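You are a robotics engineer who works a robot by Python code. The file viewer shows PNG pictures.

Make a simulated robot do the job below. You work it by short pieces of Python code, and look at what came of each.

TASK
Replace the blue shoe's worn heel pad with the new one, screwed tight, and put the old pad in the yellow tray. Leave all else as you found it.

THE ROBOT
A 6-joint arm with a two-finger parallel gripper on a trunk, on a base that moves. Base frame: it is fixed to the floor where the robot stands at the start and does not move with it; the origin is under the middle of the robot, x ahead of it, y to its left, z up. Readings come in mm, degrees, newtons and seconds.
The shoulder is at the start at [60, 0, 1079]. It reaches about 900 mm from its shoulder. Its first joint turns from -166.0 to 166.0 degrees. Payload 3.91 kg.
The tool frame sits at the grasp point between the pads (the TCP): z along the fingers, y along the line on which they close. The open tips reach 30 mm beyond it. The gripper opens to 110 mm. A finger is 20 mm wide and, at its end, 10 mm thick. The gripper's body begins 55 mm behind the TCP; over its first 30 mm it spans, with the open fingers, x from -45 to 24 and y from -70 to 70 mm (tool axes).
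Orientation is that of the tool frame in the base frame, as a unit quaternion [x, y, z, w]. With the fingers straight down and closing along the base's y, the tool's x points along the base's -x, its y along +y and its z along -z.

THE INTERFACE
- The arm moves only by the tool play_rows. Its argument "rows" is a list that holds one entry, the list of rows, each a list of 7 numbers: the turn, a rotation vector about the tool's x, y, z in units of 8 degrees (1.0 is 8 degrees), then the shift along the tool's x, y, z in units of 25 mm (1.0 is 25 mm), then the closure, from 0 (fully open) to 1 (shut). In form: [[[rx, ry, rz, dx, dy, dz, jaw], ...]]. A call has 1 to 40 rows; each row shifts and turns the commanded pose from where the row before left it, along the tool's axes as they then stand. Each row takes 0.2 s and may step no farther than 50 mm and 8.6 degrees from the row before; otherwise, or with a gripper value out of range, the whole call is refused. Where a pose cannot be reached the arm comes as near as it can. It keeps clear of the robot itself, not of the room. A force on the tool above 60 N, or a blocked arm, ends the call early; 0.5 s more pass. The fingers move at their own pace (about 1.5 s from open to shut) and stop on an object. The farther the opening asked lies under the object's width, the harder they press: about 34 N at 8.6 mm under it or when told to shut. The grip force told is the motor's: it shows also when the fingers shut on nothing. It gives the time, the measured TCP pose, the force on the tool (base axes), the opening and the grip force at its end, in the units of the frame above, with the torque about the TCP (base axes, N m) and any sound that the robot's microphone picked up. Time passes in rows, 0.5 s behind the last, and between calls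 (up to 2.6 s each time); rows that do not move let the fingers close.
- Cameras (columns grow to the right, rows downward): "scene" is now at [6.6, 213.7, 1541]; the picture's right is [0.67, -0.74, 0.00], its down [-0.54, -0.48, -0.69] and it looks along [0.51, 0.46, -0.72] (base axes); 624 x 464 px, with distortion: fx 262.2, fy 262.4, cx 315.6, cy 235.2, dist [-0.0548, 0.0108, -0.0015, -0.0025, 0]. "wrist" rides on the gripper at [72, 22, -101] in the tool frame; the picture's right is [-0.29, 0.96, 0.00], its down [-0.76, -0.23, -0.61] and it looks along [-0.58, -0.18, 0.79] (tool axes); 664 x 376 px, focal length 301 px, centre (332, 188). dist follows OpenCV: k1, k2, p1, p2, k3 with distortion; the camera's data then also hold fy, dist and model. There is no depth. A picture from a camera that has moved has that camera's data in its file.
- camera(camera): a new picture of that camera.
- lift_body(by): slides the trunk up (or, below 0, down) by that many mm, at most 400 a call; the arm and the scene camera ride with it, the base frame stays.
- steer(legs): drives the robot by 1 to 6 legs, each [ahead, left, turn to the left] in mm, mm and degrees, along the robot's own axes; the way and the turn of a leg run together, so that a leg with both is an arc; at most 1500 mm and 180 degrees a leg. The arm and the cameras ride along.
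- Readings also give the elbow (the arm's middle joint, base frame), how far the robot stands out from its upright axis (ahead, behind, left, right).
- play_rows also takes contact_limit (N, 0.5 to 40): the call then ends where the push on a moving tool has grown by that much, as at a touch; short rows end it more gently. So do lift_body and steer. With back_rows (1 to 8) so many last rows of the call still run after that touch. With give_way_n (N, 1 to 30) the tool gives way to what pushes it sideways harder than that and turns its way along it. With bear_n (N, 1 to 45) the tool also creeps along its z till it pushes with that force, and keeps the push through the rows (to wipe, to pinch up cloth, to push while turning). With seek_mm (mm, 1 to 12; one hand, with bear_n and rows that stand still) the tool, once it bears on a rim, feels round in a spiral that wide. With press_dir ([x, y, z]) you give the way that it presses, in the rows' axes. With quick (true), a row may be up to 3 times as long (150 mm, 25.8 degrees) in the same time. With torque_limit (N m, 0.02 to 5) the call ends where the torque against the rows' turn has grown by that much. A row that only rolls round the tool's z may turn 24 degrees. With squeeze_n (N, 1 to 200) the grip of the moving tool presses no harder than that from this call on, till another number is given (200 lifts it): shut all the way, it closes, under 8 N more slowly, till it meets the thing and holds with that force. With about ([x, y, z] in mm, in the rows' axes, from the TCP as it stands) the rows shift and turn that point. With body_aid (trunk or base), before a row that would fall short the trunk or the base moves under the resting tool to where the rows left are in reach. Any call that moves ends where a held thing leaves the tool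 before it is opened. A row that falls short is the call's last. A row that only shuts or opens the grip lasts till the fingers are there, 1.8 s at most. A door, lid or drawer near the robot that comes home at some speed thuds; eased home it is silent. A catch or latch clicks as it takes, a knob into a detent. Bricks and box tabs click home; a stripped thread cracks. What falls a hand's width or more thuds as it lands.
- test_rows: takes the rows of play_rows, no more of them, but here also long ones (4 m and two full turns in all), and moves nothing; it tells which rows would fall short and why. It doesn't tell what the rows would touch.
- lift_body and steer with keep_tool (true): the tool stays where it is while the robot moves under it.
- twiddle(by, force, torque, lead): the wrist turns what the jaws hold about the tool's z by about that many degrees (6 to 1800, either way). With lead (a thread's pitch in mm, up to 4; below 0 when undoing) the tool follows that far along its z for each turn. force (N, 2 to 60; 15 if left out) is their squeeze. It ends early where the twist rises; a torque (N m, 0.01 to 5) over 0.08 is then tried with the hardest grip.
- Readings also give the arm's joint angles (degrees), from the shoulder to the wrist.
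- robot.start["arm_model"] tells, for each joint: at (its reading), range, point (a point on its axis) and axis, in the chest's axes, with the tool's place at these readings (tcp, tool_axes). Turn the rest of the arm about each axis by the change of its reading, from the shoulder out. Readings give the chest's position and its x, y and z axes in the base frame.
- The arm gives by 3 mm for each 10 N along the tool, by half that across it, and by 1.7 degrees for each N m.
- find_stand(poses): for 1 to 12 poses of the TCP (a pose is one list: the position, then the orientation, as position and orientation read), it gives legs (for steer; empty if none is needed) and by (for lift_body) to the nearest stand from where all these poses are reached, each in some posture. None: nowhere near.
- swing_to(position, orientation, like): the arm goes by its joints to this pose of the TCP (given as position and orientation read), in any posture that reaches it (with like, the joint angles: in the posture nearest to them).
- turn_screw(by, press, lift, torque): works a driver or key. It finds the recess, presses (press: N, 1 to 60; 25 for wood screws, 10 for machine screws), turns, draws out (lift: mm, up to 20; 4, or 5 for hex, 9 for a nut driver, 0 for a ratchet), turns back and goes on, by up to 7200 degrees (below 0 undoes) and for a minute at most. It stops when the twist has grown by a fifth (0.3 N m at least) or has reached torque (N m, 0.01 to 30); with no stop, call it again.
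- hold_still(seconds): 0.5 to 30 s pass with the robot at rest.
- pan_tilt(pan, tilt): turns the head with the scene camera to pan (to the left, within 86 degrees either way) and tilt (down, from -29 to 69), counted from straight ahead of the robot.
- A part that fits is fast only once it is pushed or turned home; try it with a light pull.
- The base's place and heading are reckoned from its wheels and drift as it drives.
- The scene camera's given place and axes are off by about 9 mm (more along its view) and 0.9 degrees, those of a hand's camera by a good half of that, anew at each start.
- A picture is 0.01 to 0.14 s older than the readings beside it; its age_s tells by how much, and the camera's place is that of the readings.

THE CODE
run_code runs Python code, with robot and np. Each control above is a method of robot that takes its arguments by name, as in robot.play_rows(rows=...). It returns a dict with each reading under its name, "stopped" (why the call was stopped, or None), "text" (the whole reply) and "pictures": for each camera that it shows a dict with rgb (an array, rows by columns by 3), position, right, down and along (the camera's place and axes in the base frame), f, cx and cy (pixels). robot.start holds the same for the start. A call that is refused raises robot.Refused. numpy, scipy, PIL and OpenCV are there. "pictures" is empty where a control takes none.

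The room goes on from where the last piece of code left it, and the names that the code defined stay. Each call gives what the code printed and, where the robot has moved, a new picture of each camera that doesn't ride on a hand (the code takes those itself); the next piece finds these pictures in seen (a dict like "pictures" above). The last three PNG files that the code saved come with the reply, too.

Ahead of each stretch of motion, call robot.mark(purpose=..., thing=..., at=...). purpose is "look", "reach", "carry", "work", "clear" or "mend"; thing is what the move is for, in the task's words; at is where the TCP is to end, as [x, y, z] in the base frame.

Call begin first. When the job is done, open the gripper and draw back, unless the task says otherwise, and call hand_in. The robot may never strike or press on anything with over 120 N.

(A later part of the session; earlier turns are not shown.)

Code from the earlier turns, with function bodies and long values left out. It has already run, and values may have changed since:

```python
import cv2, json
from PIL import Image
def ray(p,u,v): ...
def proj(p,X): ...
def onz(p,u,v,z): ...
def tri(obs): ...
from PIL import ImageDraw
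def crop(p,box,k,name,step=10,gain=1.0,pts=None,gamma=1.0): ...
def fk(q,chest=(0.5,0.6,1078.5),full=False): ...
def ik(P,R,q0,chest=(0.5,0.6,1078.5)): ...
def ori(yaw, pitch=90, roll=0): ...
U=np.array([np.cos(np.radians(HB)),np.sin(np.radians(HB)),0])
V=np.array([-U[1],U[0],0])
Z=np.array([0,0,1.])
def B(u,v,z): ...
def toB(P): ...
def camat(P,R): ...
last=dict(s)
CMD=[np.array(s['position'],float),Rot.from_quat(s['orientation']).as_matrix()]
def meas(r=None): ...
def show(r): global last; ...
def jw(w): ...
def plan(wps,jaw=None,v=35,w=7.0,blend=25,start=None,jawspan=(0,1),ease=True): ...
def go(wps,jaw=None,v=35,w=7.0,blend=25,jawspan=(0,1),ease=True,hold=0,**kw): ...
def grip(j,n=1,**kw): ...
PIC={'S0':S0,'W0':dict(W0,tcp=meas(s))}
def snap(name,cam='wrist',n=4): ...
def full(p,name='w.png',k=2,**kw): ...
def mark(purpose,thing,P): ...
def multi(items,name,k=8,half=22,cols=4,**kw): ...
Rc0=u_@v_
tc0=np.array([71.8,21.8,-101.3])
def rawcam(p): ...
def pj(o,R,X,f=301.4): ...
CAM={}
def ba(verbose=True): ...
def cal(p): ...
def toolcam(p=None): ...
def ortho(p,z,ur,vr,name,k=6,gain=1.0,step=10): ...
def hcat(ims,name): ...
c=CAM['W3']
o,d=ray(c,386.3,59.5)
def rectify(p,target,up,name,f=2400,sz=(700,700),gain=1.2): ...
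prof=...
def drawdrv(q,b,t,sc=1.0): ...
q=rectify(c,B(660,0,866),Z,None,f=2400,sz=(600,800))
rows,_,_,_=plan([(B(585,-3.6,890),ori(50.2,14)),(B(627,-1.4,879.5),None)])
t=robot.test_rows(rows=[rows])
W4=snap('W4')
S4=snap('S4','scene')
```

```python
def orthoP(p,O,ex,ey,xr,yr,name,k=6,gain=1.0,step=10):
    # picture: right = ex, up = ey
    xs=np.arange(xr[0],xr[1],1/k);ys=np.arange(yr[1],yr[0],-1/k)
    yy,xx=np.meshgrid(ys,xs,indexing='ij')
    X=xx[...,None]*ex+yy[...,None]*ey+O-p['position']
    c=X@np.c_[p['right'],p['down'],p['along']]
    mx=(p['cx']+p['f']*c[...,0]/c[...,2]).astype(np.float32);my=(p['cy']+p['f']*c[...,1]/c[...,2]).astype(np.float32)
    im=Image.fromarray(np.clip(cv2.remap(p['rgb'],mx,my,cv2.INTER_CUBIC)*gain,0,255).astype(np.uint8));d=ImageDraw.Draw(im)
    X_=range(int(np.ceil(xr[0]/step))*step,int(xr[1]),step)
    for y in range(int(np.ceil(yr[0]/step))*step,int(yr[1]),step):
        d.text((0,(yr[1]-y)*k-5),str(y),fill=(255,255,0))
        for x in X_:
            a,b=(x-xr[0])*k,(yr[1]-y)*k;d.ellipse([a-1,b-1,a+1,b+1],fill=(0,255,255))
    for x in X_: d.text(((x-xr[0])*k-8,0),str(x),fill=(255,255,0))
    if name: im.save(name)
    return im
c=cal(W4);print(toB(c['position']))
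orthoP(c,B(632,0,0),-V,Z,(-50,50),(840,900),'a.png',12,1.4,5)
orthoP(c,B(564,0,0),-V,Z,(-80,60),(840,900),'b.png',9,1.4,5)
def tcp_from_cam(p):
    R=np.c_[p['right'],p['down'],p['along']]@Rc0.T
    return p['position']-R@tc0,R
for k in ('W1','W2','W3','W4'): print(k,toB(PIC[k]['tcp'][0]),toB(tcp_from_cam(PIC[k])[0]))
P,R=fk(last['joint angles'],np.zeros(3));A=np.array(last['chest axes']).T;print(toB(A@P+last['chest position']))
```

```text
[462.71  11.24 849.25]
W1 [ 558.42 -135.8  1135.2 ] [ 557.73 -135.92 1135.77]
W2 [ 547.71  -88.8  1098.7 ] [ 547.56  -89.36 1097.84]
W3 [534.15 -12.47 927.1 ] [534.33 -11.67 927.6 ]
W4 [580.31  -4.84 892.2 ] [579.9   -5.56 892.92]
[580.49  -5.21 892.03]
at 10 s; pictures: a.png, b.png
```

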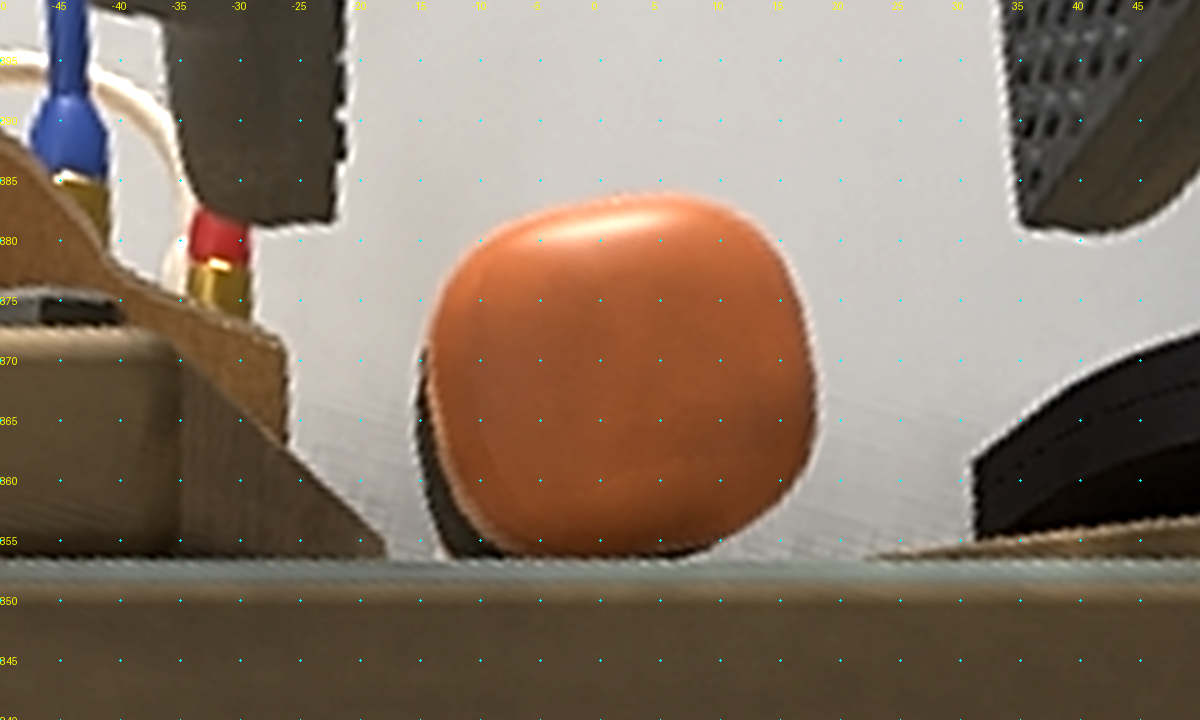

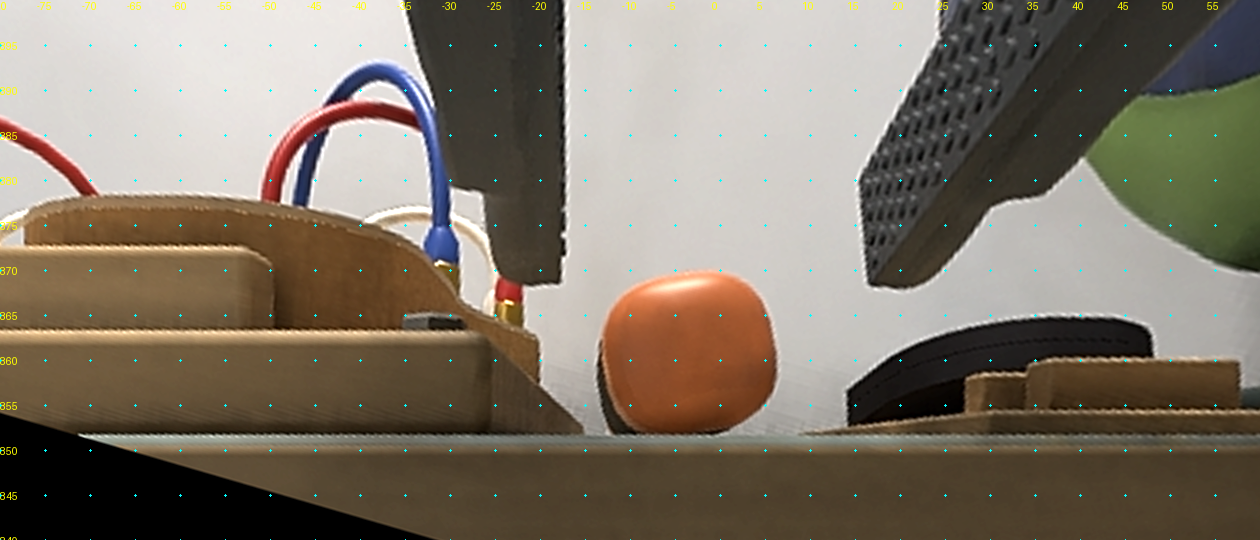

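```python
CMD[0]=CMD[0]+B(-1.6,-1.3,2.3)
r=go([(B(607,-3,883),None),(B(627,-2,880),None)],jaw=jw(41),v=12,contact_limit=6)
if not r['stopped']:
    r=grip(1.0,1,squeeze_n=15)
W5=snap('W5');full(W5,'a.png')
S5=snap('S5','scene');crop(S5,(300,240,420,350),9,'b.png',gain=1.5)
```

```text
t 12.8 B [628.61  -2.18 880.1 ] zaxis [0.969, 0.051, -0.242] F [-0.7, 0.5, 0.0] T [0.0, -0.01, 0.03] w 40.9 0.1 q [-51.8, 75.1, 0.0, 92.1, 1.7, -63.4, -0.5] stop None
   > joints allow a turn about the tool's z of: [170.0, -170.0]
   n 6 err [ 1.61 -0.18  0.1 ] [-0.1  -0.02 -0.19]
t 13.6 B [628.78  -1.62 880.5 ] zaxis [0.968, 0.049, -0.245] F [0.0, 0.0, 0.6] T [-0.02, 0.05, -0.04] w 32.7 12.7 q [-51.9, 75.0, 0.0, 92.2, 1.9, -63.0, -0.6] stop None
   > mean force: [-0.14, -0.04, -0.17]
   > joints allow a turn about the tool's z of: [170.0, -170.0]
at 14 s; pictures: scene, a.png, b.png
```

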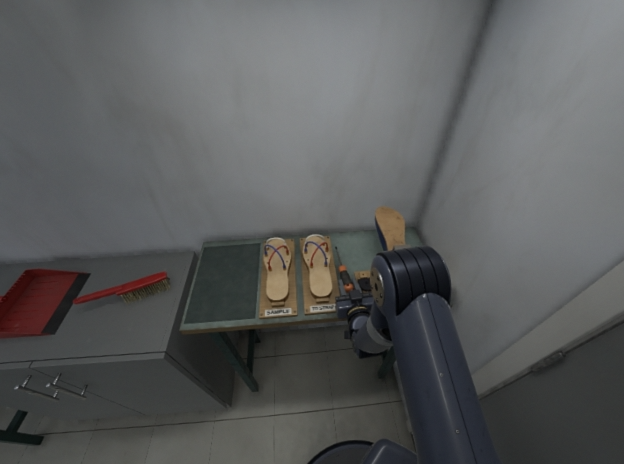

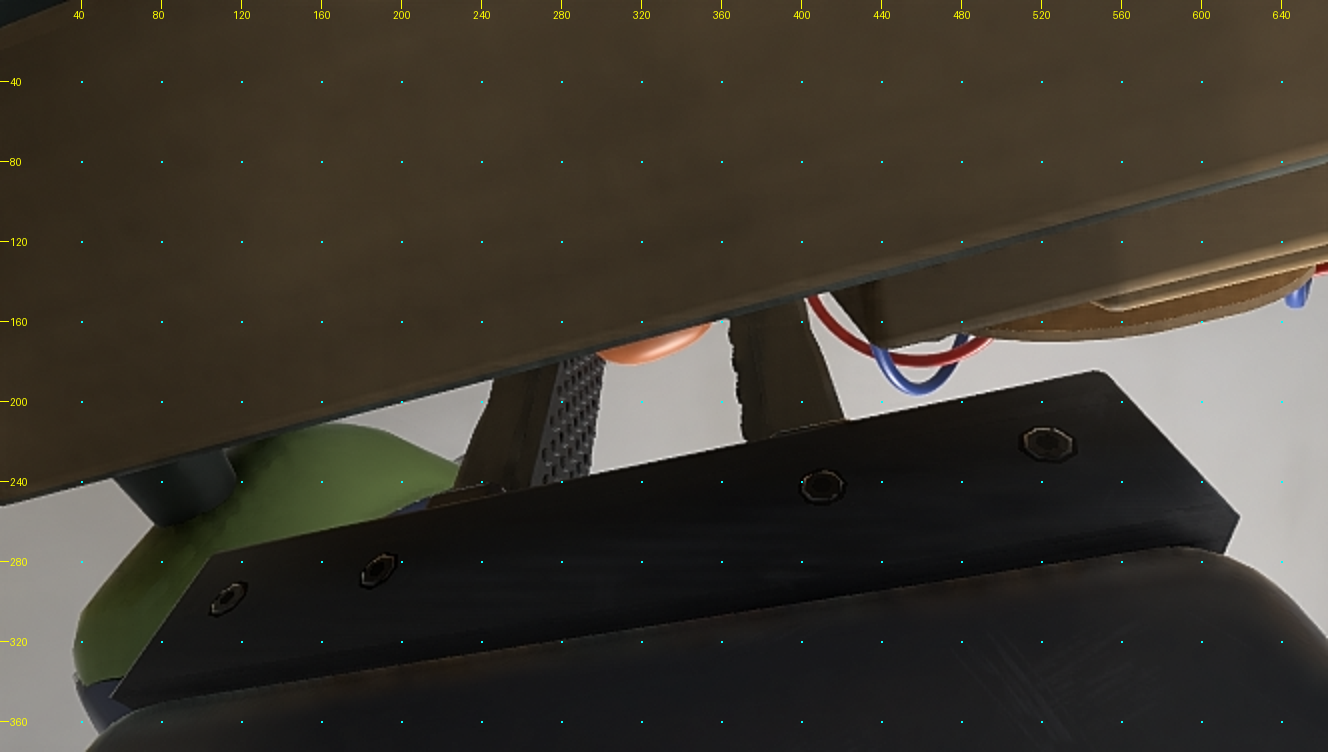

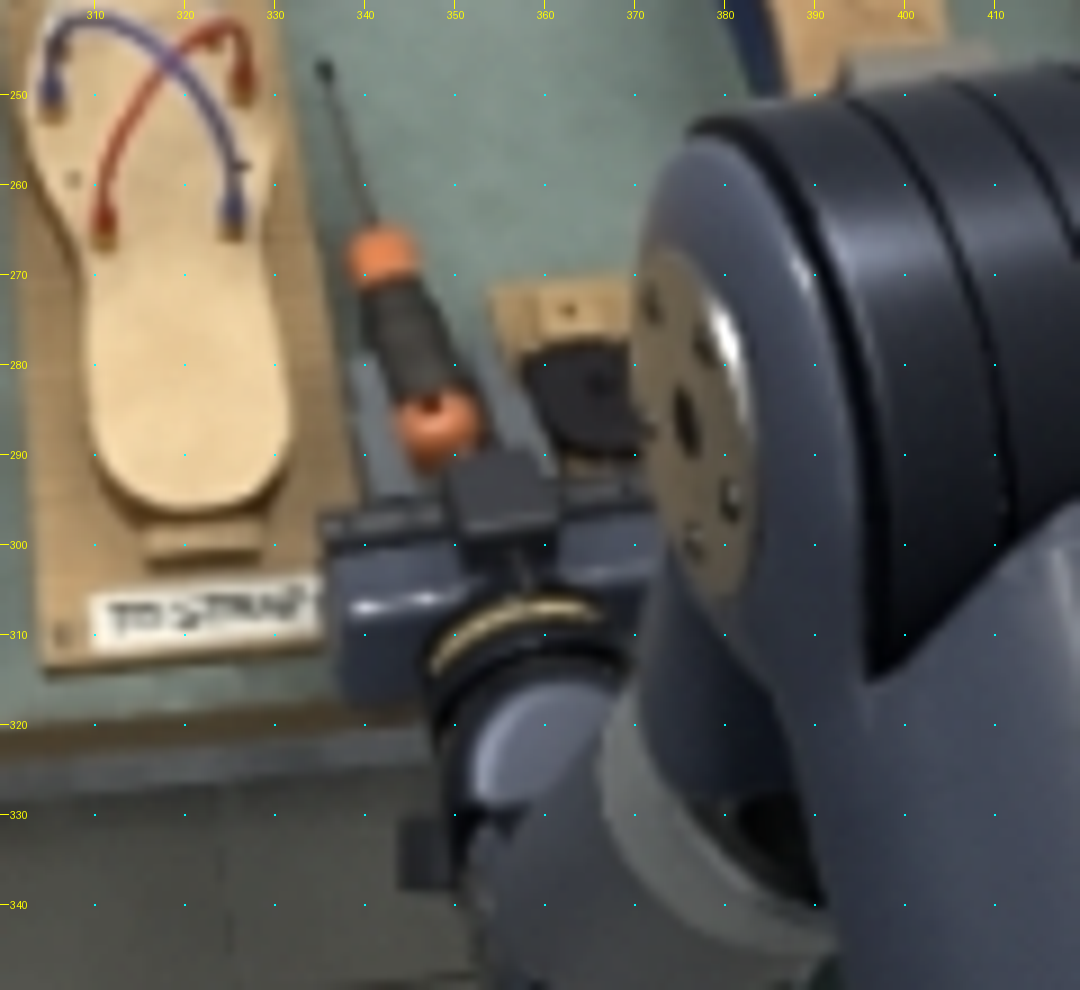

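```python
GRASP0=[CMD[0].copy(),CMD[1].copy()]
mark('carry','screwdriver',B(530,-10,880))
r=go([(B(612,-5,882),None),(B(545,-10,882),None),(B(530,-10,880),None)],v=18)
W6=snap('W6');full(W6,'a.png')
S6=snap('S6','scene');crop(S6,(300,250,420,360),9,'b.png',gain=1.5)
```

```text
t 15.6 B [531.18 -10.58 879.7 ] zaxis [0.969, 0.051, -0.242] F [0.1, 1.0, 1.9] T [0.08, -0.02, 0.01] w 32.5 12.8 q [-51.7, 75.3, 0.0, 108.6, 1.4, -80.0, -0.1] stop None
   > joints allow a turn about the tool's z of: [170.0, -170.0]
   n 8 err [ 1.18 -0.58 -0.3 ] [-0.1  -0.02 -0.19]
at 16 s; pictures: scene, a.png, b.png
```

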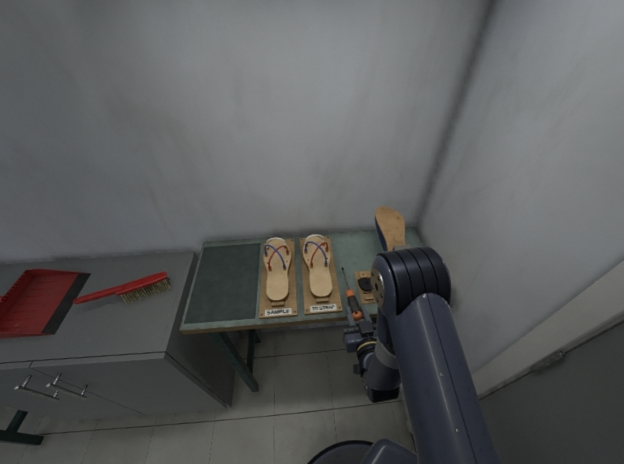

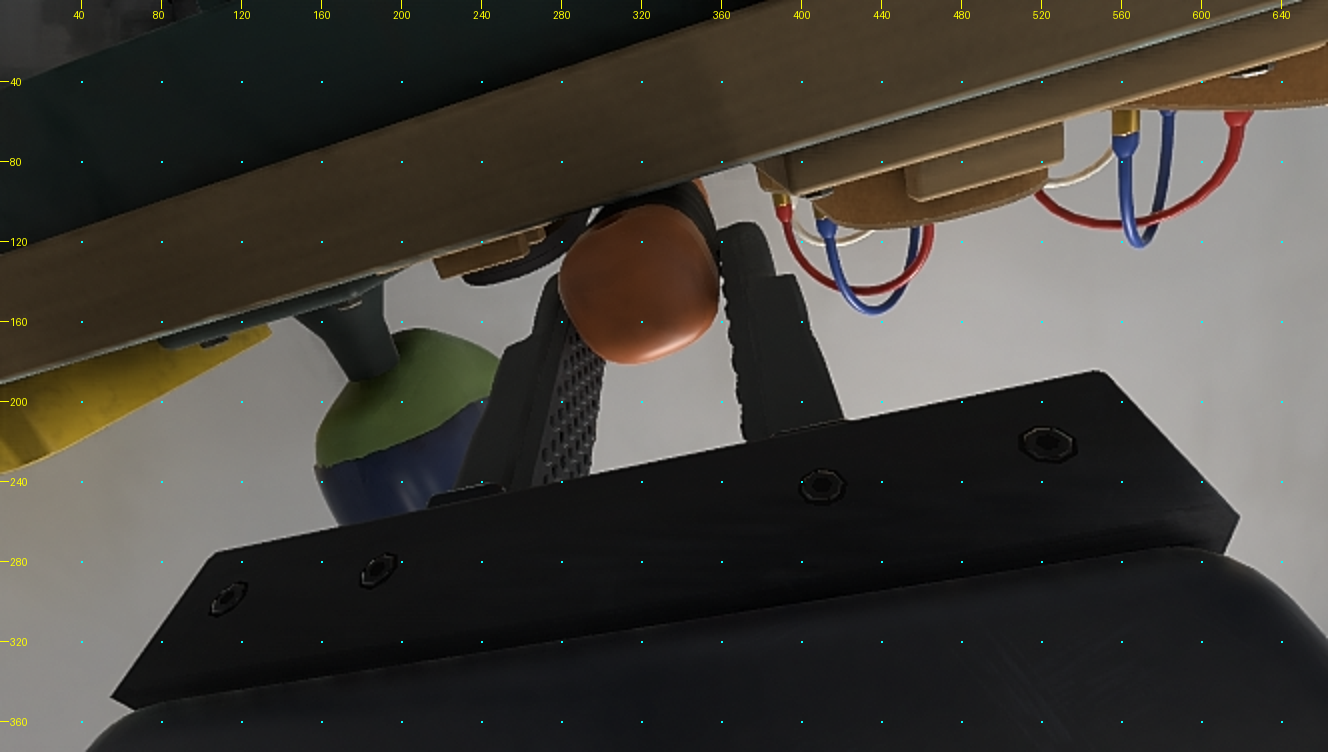

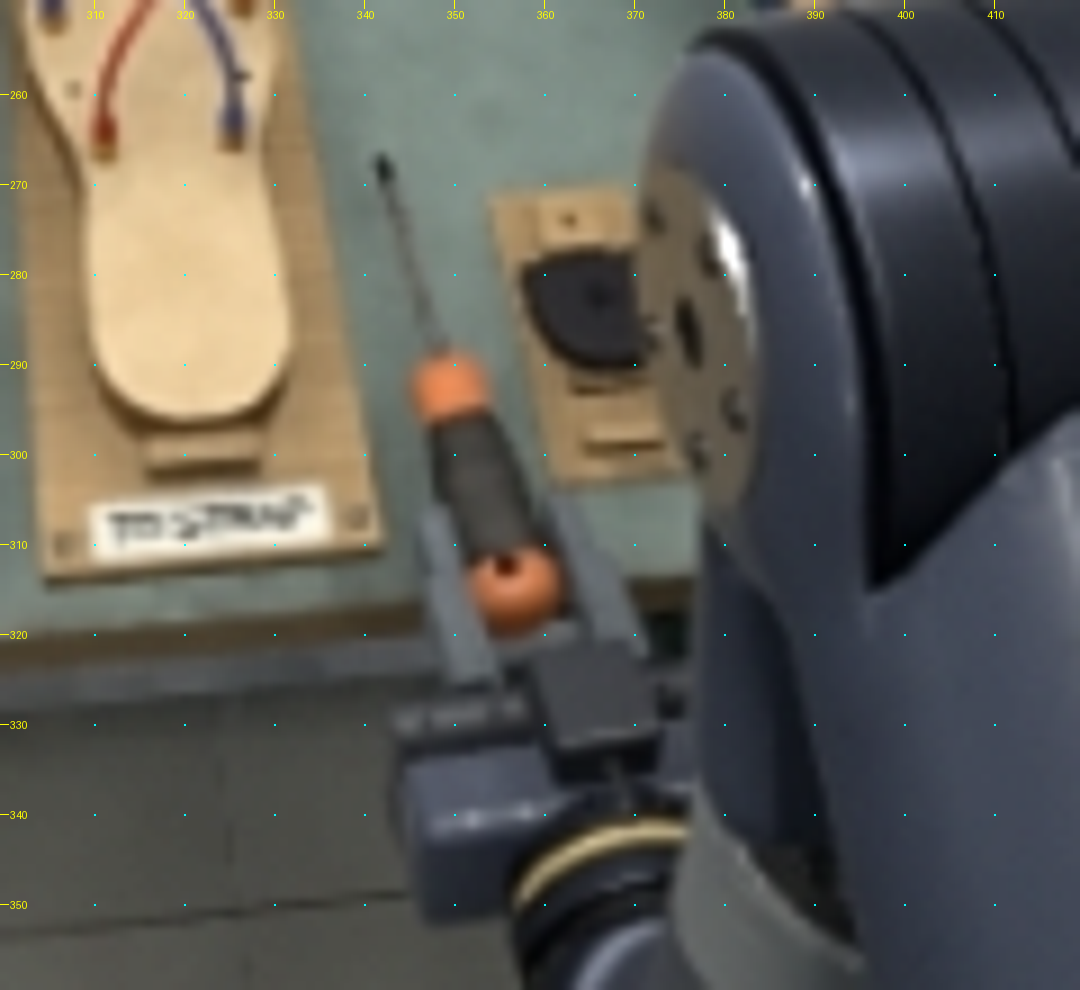

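```python
EDGE0=[CMD[0].copy(),CMD[1].copy()]
mark('reach','screwdriver',B(556,-9,867))
grip(jw(43))
r=go([(B(538,-10,869.5),ori(50.4,5)),(B(556,-9,867),ori(50.4,3.2))],v=14,w=4)
W7=snap('W7');c=cal(W7);print(toB(c['position']),toB(tcp_from_cam(W7)[0]))
orthoP(c,B(540,0,0),-V,Z,(-40,60),(835,900),'a.png',12,1.6,5)
S7=snap('S7','scene');crop(S7,(300,250,420,360),9,'b.png',gain=1.5)
```

```text
t 16.2 B [529.7  -10.45 879.1 ] zaxis [0.969, 0.05, -0.244] F [0.0, 0.3, 0.1] T [0.0, -0.01, -0.02] w 43.5 0.0 q [-51.8, 75.4, 0.0, 108.5, 1.5, -80.0, -0.1] stop None
   > mean force: [-0.24, 0.55, 0.65]
   > joints allow a turn about the tool's z of: [170.0, -170.0]
t 17.9 B [555.91  -8.17 868.3 ] zaxis [0.997, 0.053, -0.057] F [0.6, 0.5, 0.9] T [0.01, 0.0, 0.01] w 43.5 0.0 q [-52.1, 83.4, 0.0, 99.4, 1.8, -89.6, -0.3] stop None
   > joints allow a turn about the tool's z of: [170.0, -170.0]
   n 6 err [-0.09  0.83  1.3 ] [ 0.07  0.09 -0.33]
[449.29   9.02 804.36] [557.44  -6.6  868.9 ]
at 18 s; pictures: scene, a.png, b.png
```

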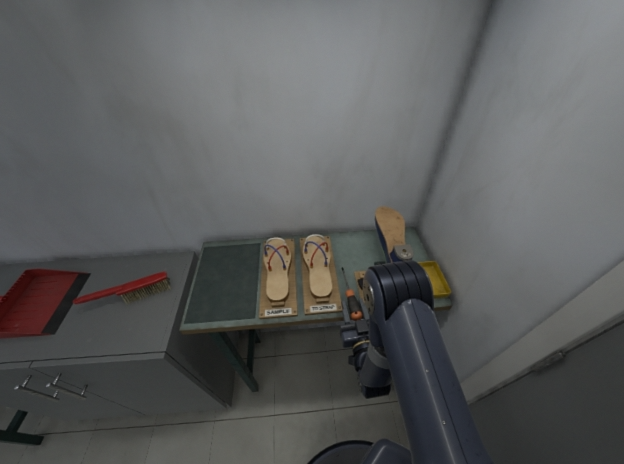

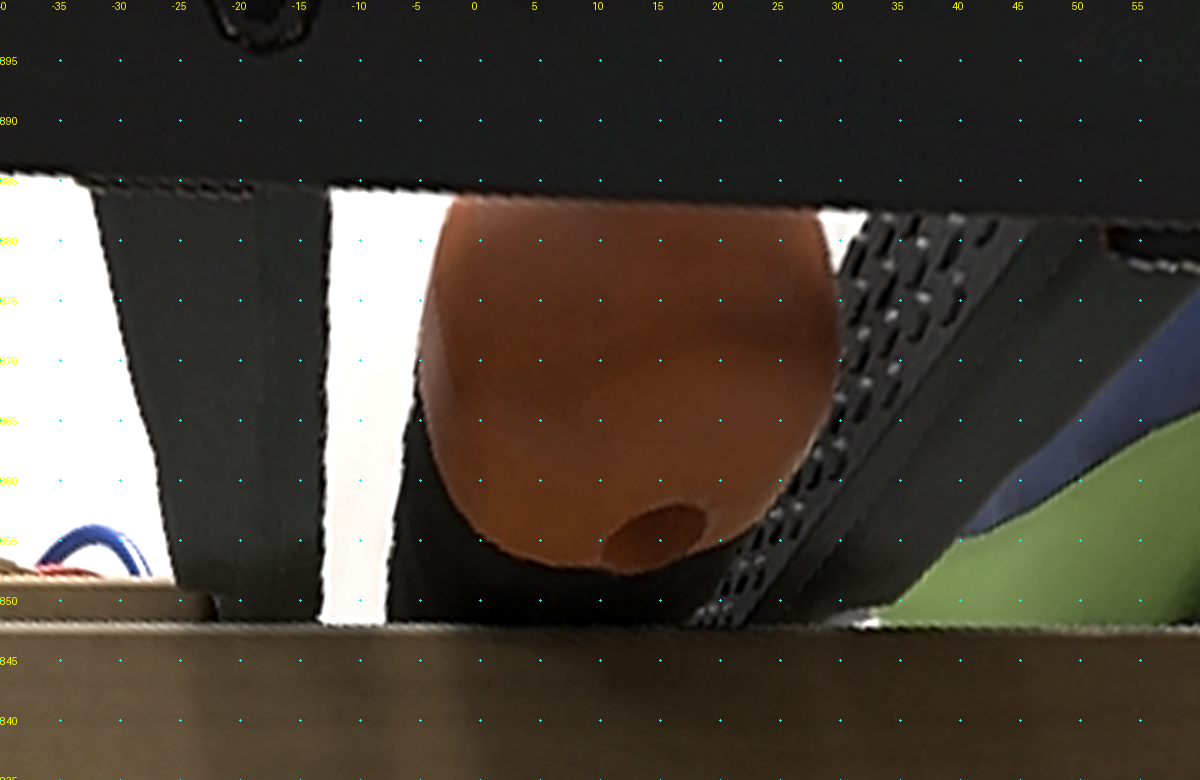

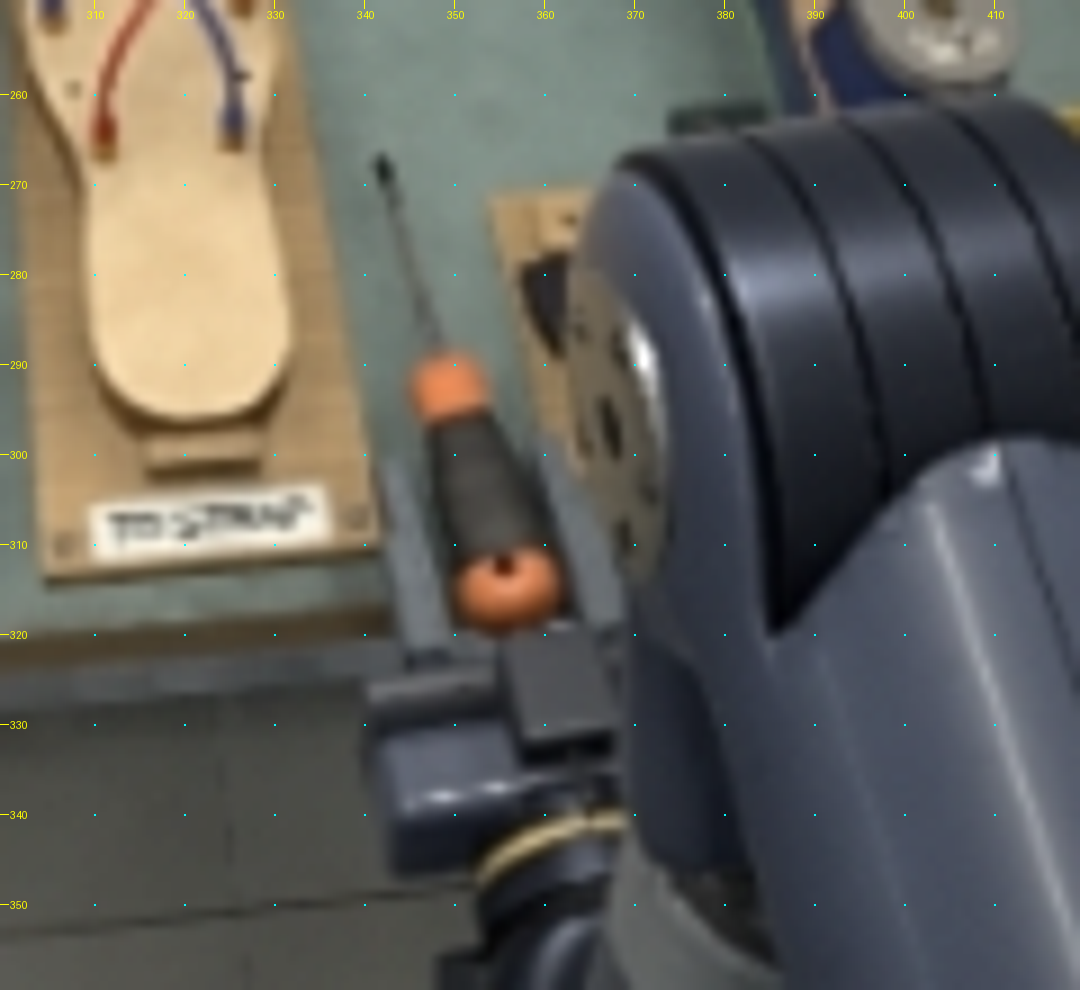

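```python
r=go([(B(556,-11.3,866.7),None)])
r=grip(1.0,1,squeeze_n=200)
DEEP=[CMD[0].copy(),CMD[1].copy()];DEEPm=meas()
mark('carry','screwdriver',B(642,-153,1215))
r=go([(B(550,-11.5,900),ori(50.4,3.2)),(B(520,-30,1040),ori(49,25))],v=35,w=7)
W8=snap('W8');full(W8,'a.png')
S8=snap('S8','scene');crop(S8,(300,220,460,360),7,'b.png',gain=1.5)
```

```text
t 18.3 B [556.86  -9.2  867.4 ] zaxis [0.997, 0.051, -0.057] F [-0.7, 0.4, -0.5] T [0.01, 0.0, -0.01] w 43.5 0.1 q [-51.6, 83.5, 0.0, 99.4, 1.3, -89.7, -0.3] stop None
   > joints allow a turn about the tool's z of: [170.0, -170.0]
   n 1 err [0.86 2.1  0.7 ] [ 0.18  0.05 -0.44]
t 18.9 B [556.63  -9.41 867.6 ] zaxis [0.997, 0.055, -0.059] F [-1.0, 1.8, -0.4] T [0.02, 0.01, -0.01] w 33.2 33.9 q [-51.5, 83.5, 0.0, 99.5, 1.1, -89.6, 0.1] stop None
   > mean force: [-0.07, 0.22, 0.45]
   > joints allow a turn about the tool's z of: [170.0, -170.0]
t 20.2 B [535.33 -19.94 967.6 ] zaxis [0.97, 0.039, -0.242] F [0.0, -0.2, -0.2] T [0.01, 0.01, 0.02] w 0.0 23.9 q [-50.2, 59.1, 0.0, 116.3, 0.7, -71.6, -0.1] stop stopped in row 5: the held thing left the tool; the commanded pose is now the measured one
   > joints allow a turn about the tool's z of: [170.0, -170.0]
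   > stopped in row 5: the held thing left the tool; the commanded pose is now the measured one
   n 7 err [ 15.33  10.06 -72.4 ] [ -0.58 -11.01  -0.27]
at 20 s; pictures: scene, a.png, b.png
```

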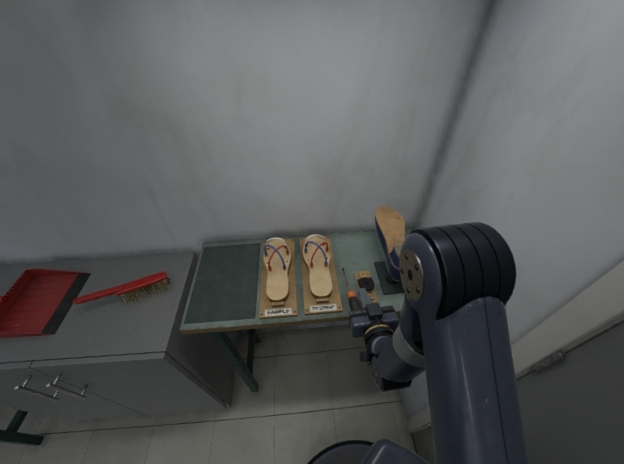

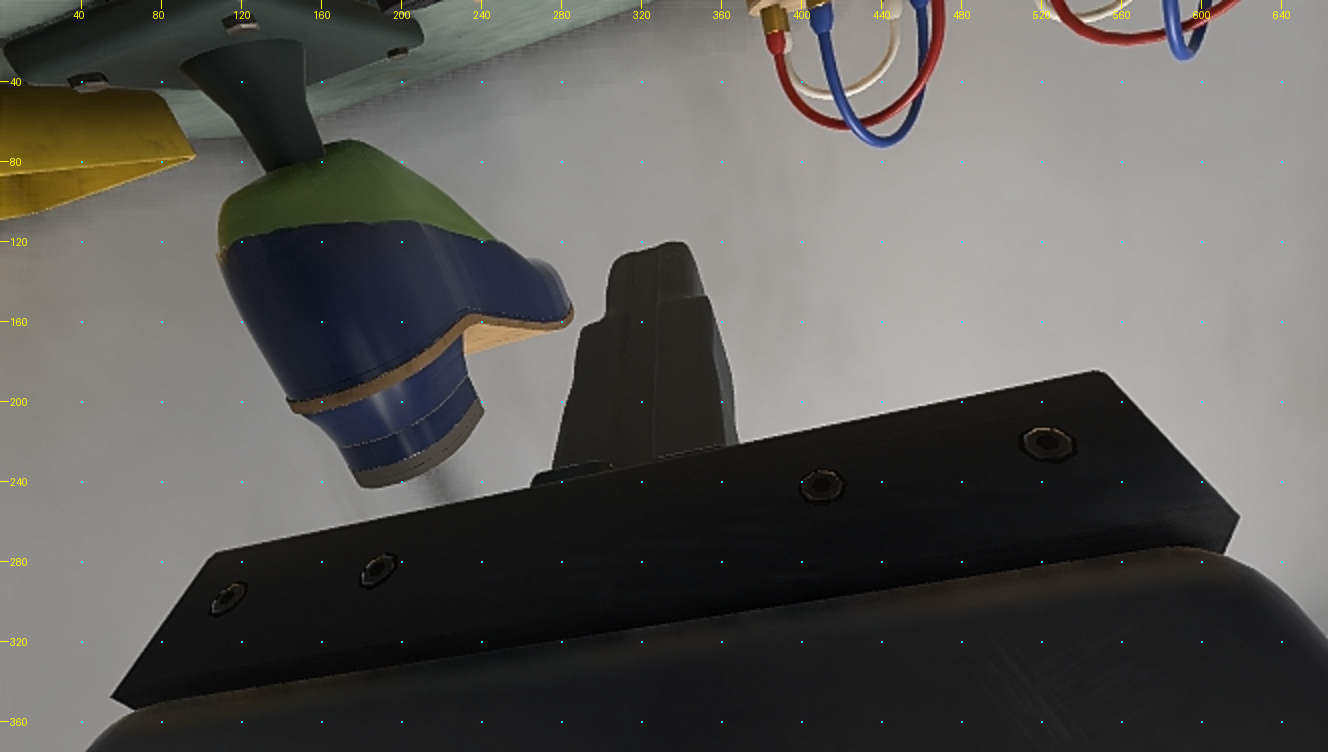

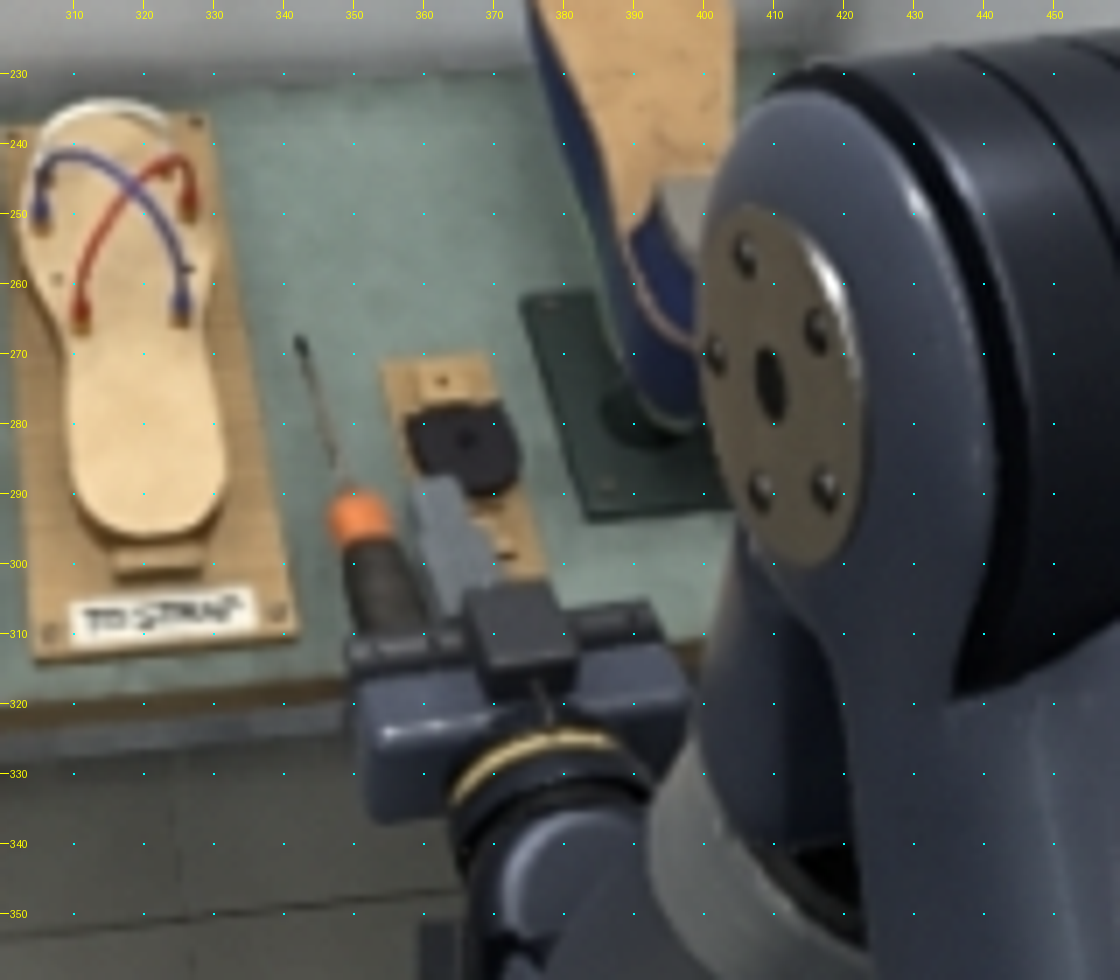

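```python
mark('mend','screwdriver',B(552,-16,867))
r=go([(B(525,-18,902),ori(51.5,8))],jaw=jw(50),v=20)
W9=snap('W9');c=cal(W9);print(toB(c['position']),toB(tcp_from_cam(W9)[0]))
orthoP(c,B(532,0,0),-V,Z,(-35,65),(835,905),'a.png',12,1.6,5)
S9=snap('S9','scene');crop(S9,(300,250,420,360),9,'b.png',gain=1.5)
```

```text
t 21.8 B [525.61 -17.08 902.6 ] zaxis [0.988, 0.074, -0.138] F [0.3, 0.2, 0.7] T [-0.02, 0.01, 0.01] w 50.6 0.1 q [-49.7, 75.5, 0.0, 110.5, -1.8, -88.1, 0.1] stop None
   > joints allow a turn about the tool's z of: [170.0, -170.0]
   n 6 err [0.61 0.92 0.6 ] [-0.08 -0.09  0.21]
[411.99  -2.76 848.09] [523.58 -17.6  903.77]
at 22 s; pictures: scene, a.png, b.png
```

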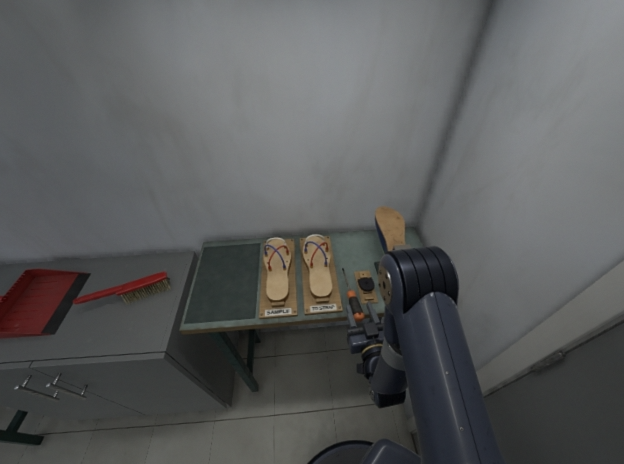

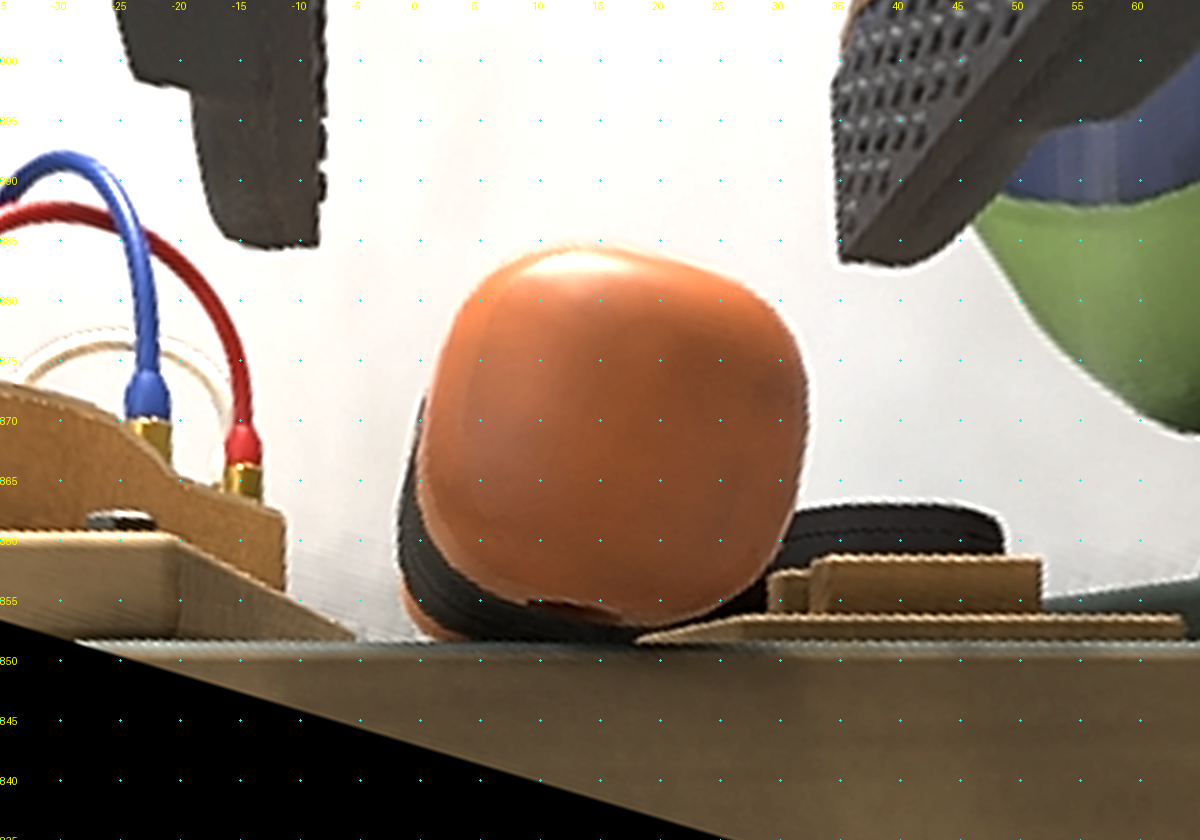

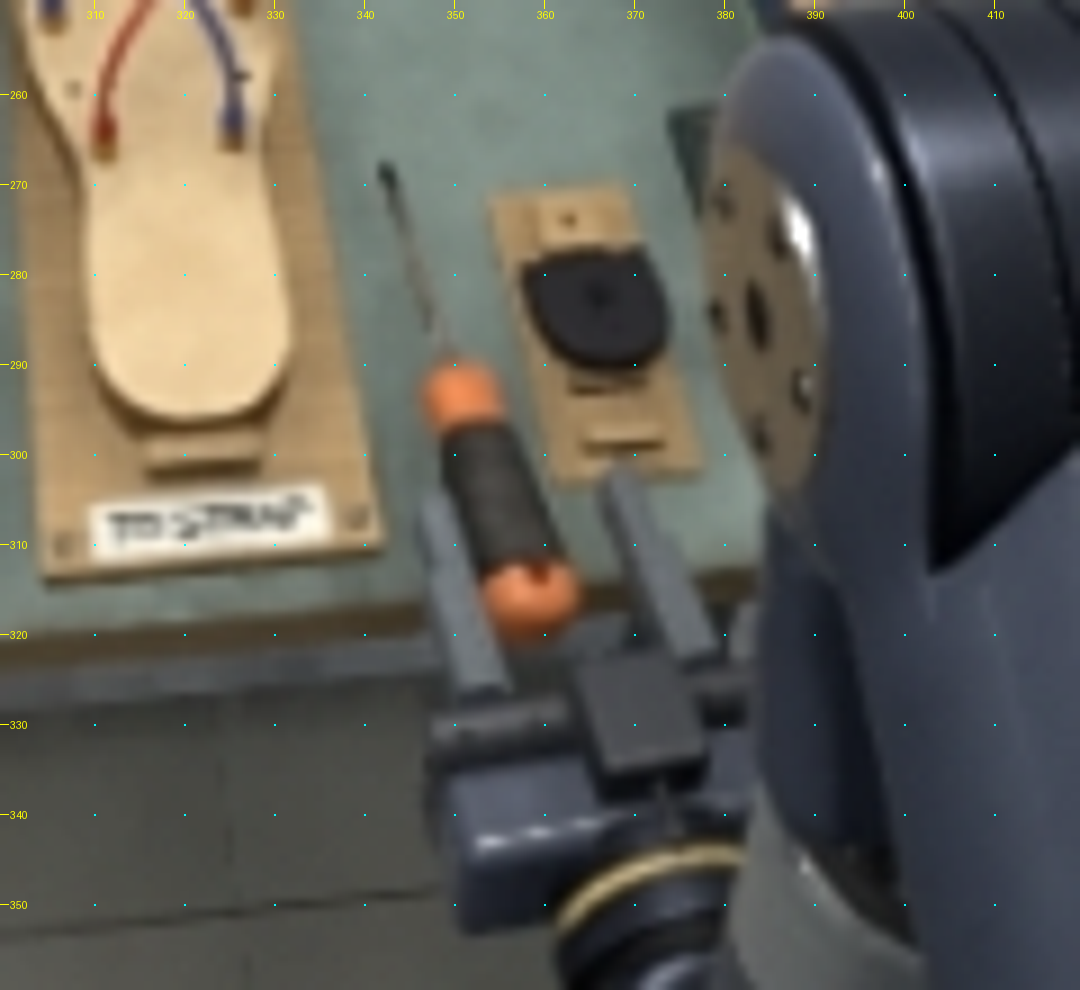

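```python
r=go([(B(538,-16,872),ori(51.6,4)),(B(552,-15.2,865.8),ori(51.6,3.2))],jaw=jw(44),v=14,w=4)
r=grip(1.0,4,squeeze_n=200)
W10=snap('W10');c=cal(W10);print(toB(c['position']),toB(tcp_from_cam(W10)[0]))
crop(W10,(220,100,460,280),5,'a.png',gain=2)
```

```text
t 23.4 B [549.42 -14.71 864.5 ] zaxis [0.996, 0.072, -0.058] F [-0.1, -0.2, 0.0] T [0.0, -0.01, -0.01] w 44.2 0.0 q [-49.7, 83.9, 0.0, 100.4, -1.8, -91.1, -0.3] stop None
   > joints allow a turn about the tool's z of: [170.0, -170.0]
   n 6 err [-2.58  0.49 -1.3 ] [ 0.14  0.13 -0.19]
t 24.5 B [549.43 -14.28 864.7 ] zaxis [0.996, 0.071, -0.059] F [1.0, -0.8, -0.1] T [-0.03, 0.0, -0.01] w 33.8 34.0 q [-49.8, 83.8, 0.0, 100.5, -1.7, -91.0, 0.1] stop None
   > mean force: [0.02, 0.18, -0.06]
   > joints allow a turn about the tool's z of: [170.0, -170.0]
[441.46  -0.14 802.42] [549.1  -15.99 867.86]
at 25 s; pictures: scene, a.png
```

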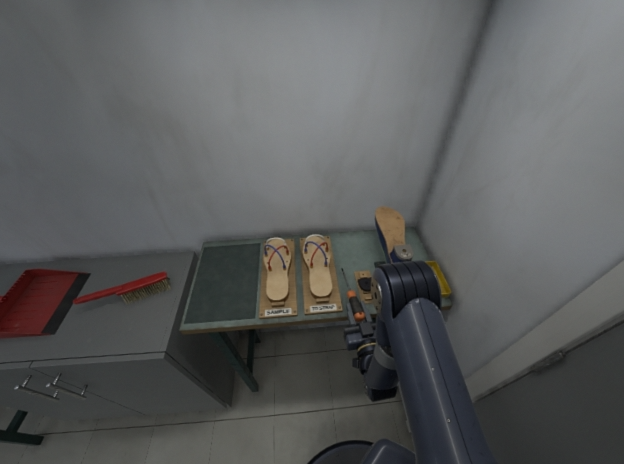

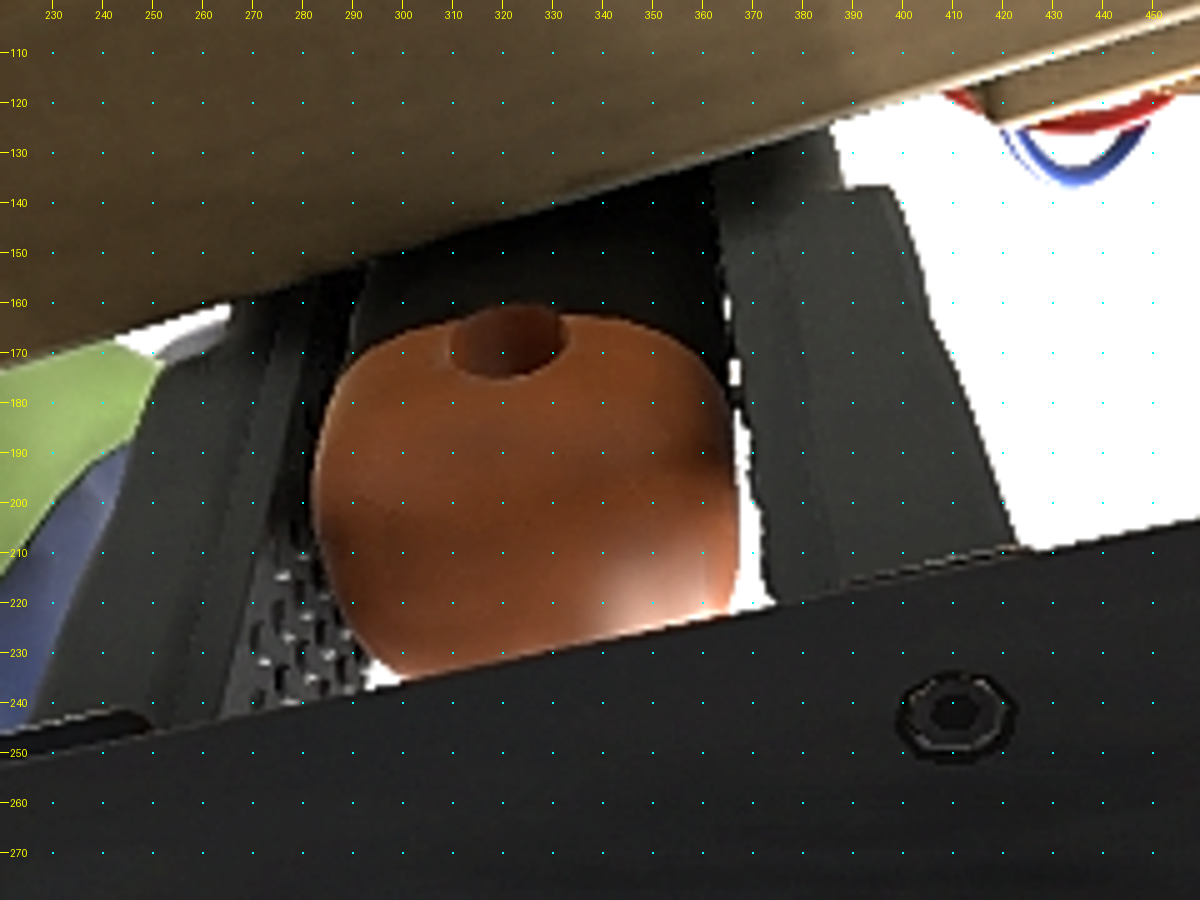

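```python
DEEP=[CMD[0].copy(),CMD[1].copy()];DEEPm=meas()
mark('carry','screwdriver',B(642,-153,1215))
r=go([(B(552,-15.2,892),None)],v=8)
W11=snap('W11');c=cal(W11);print(toB(c['position']),toB(tcp_from_cam(W11)[0]))
crop(W11,(220,60,460,280),5,'a.png',gain=2)
S11=snap('S11','scene');crop(S11,(300,250,420,360),9,'b.png',gain=1.5)
```

```text
t 26.0 B [549.95 -15.58 891.4 ] zaxis [0.996, 0.073, -0.056] F [0.1, -0.2, -0.3] T [-0.07, 0.02, 0.0] w 33.8 34.5 q [-49.8, 79.6, 0.0, 103.5, -1.7, -90.1, 0.0] stop None
   > joints allow a turn about the tool's z of: [170.0, -170.0]
   n 6 err [-2.05 -0.38 -0.6 ] [ 0.13 -0.01  0.11]
[442.56  -0.56 827.3 ] [550.41 -15.29 891.6 ]
at 26 s; pictures: scene, a.png, b.png
```

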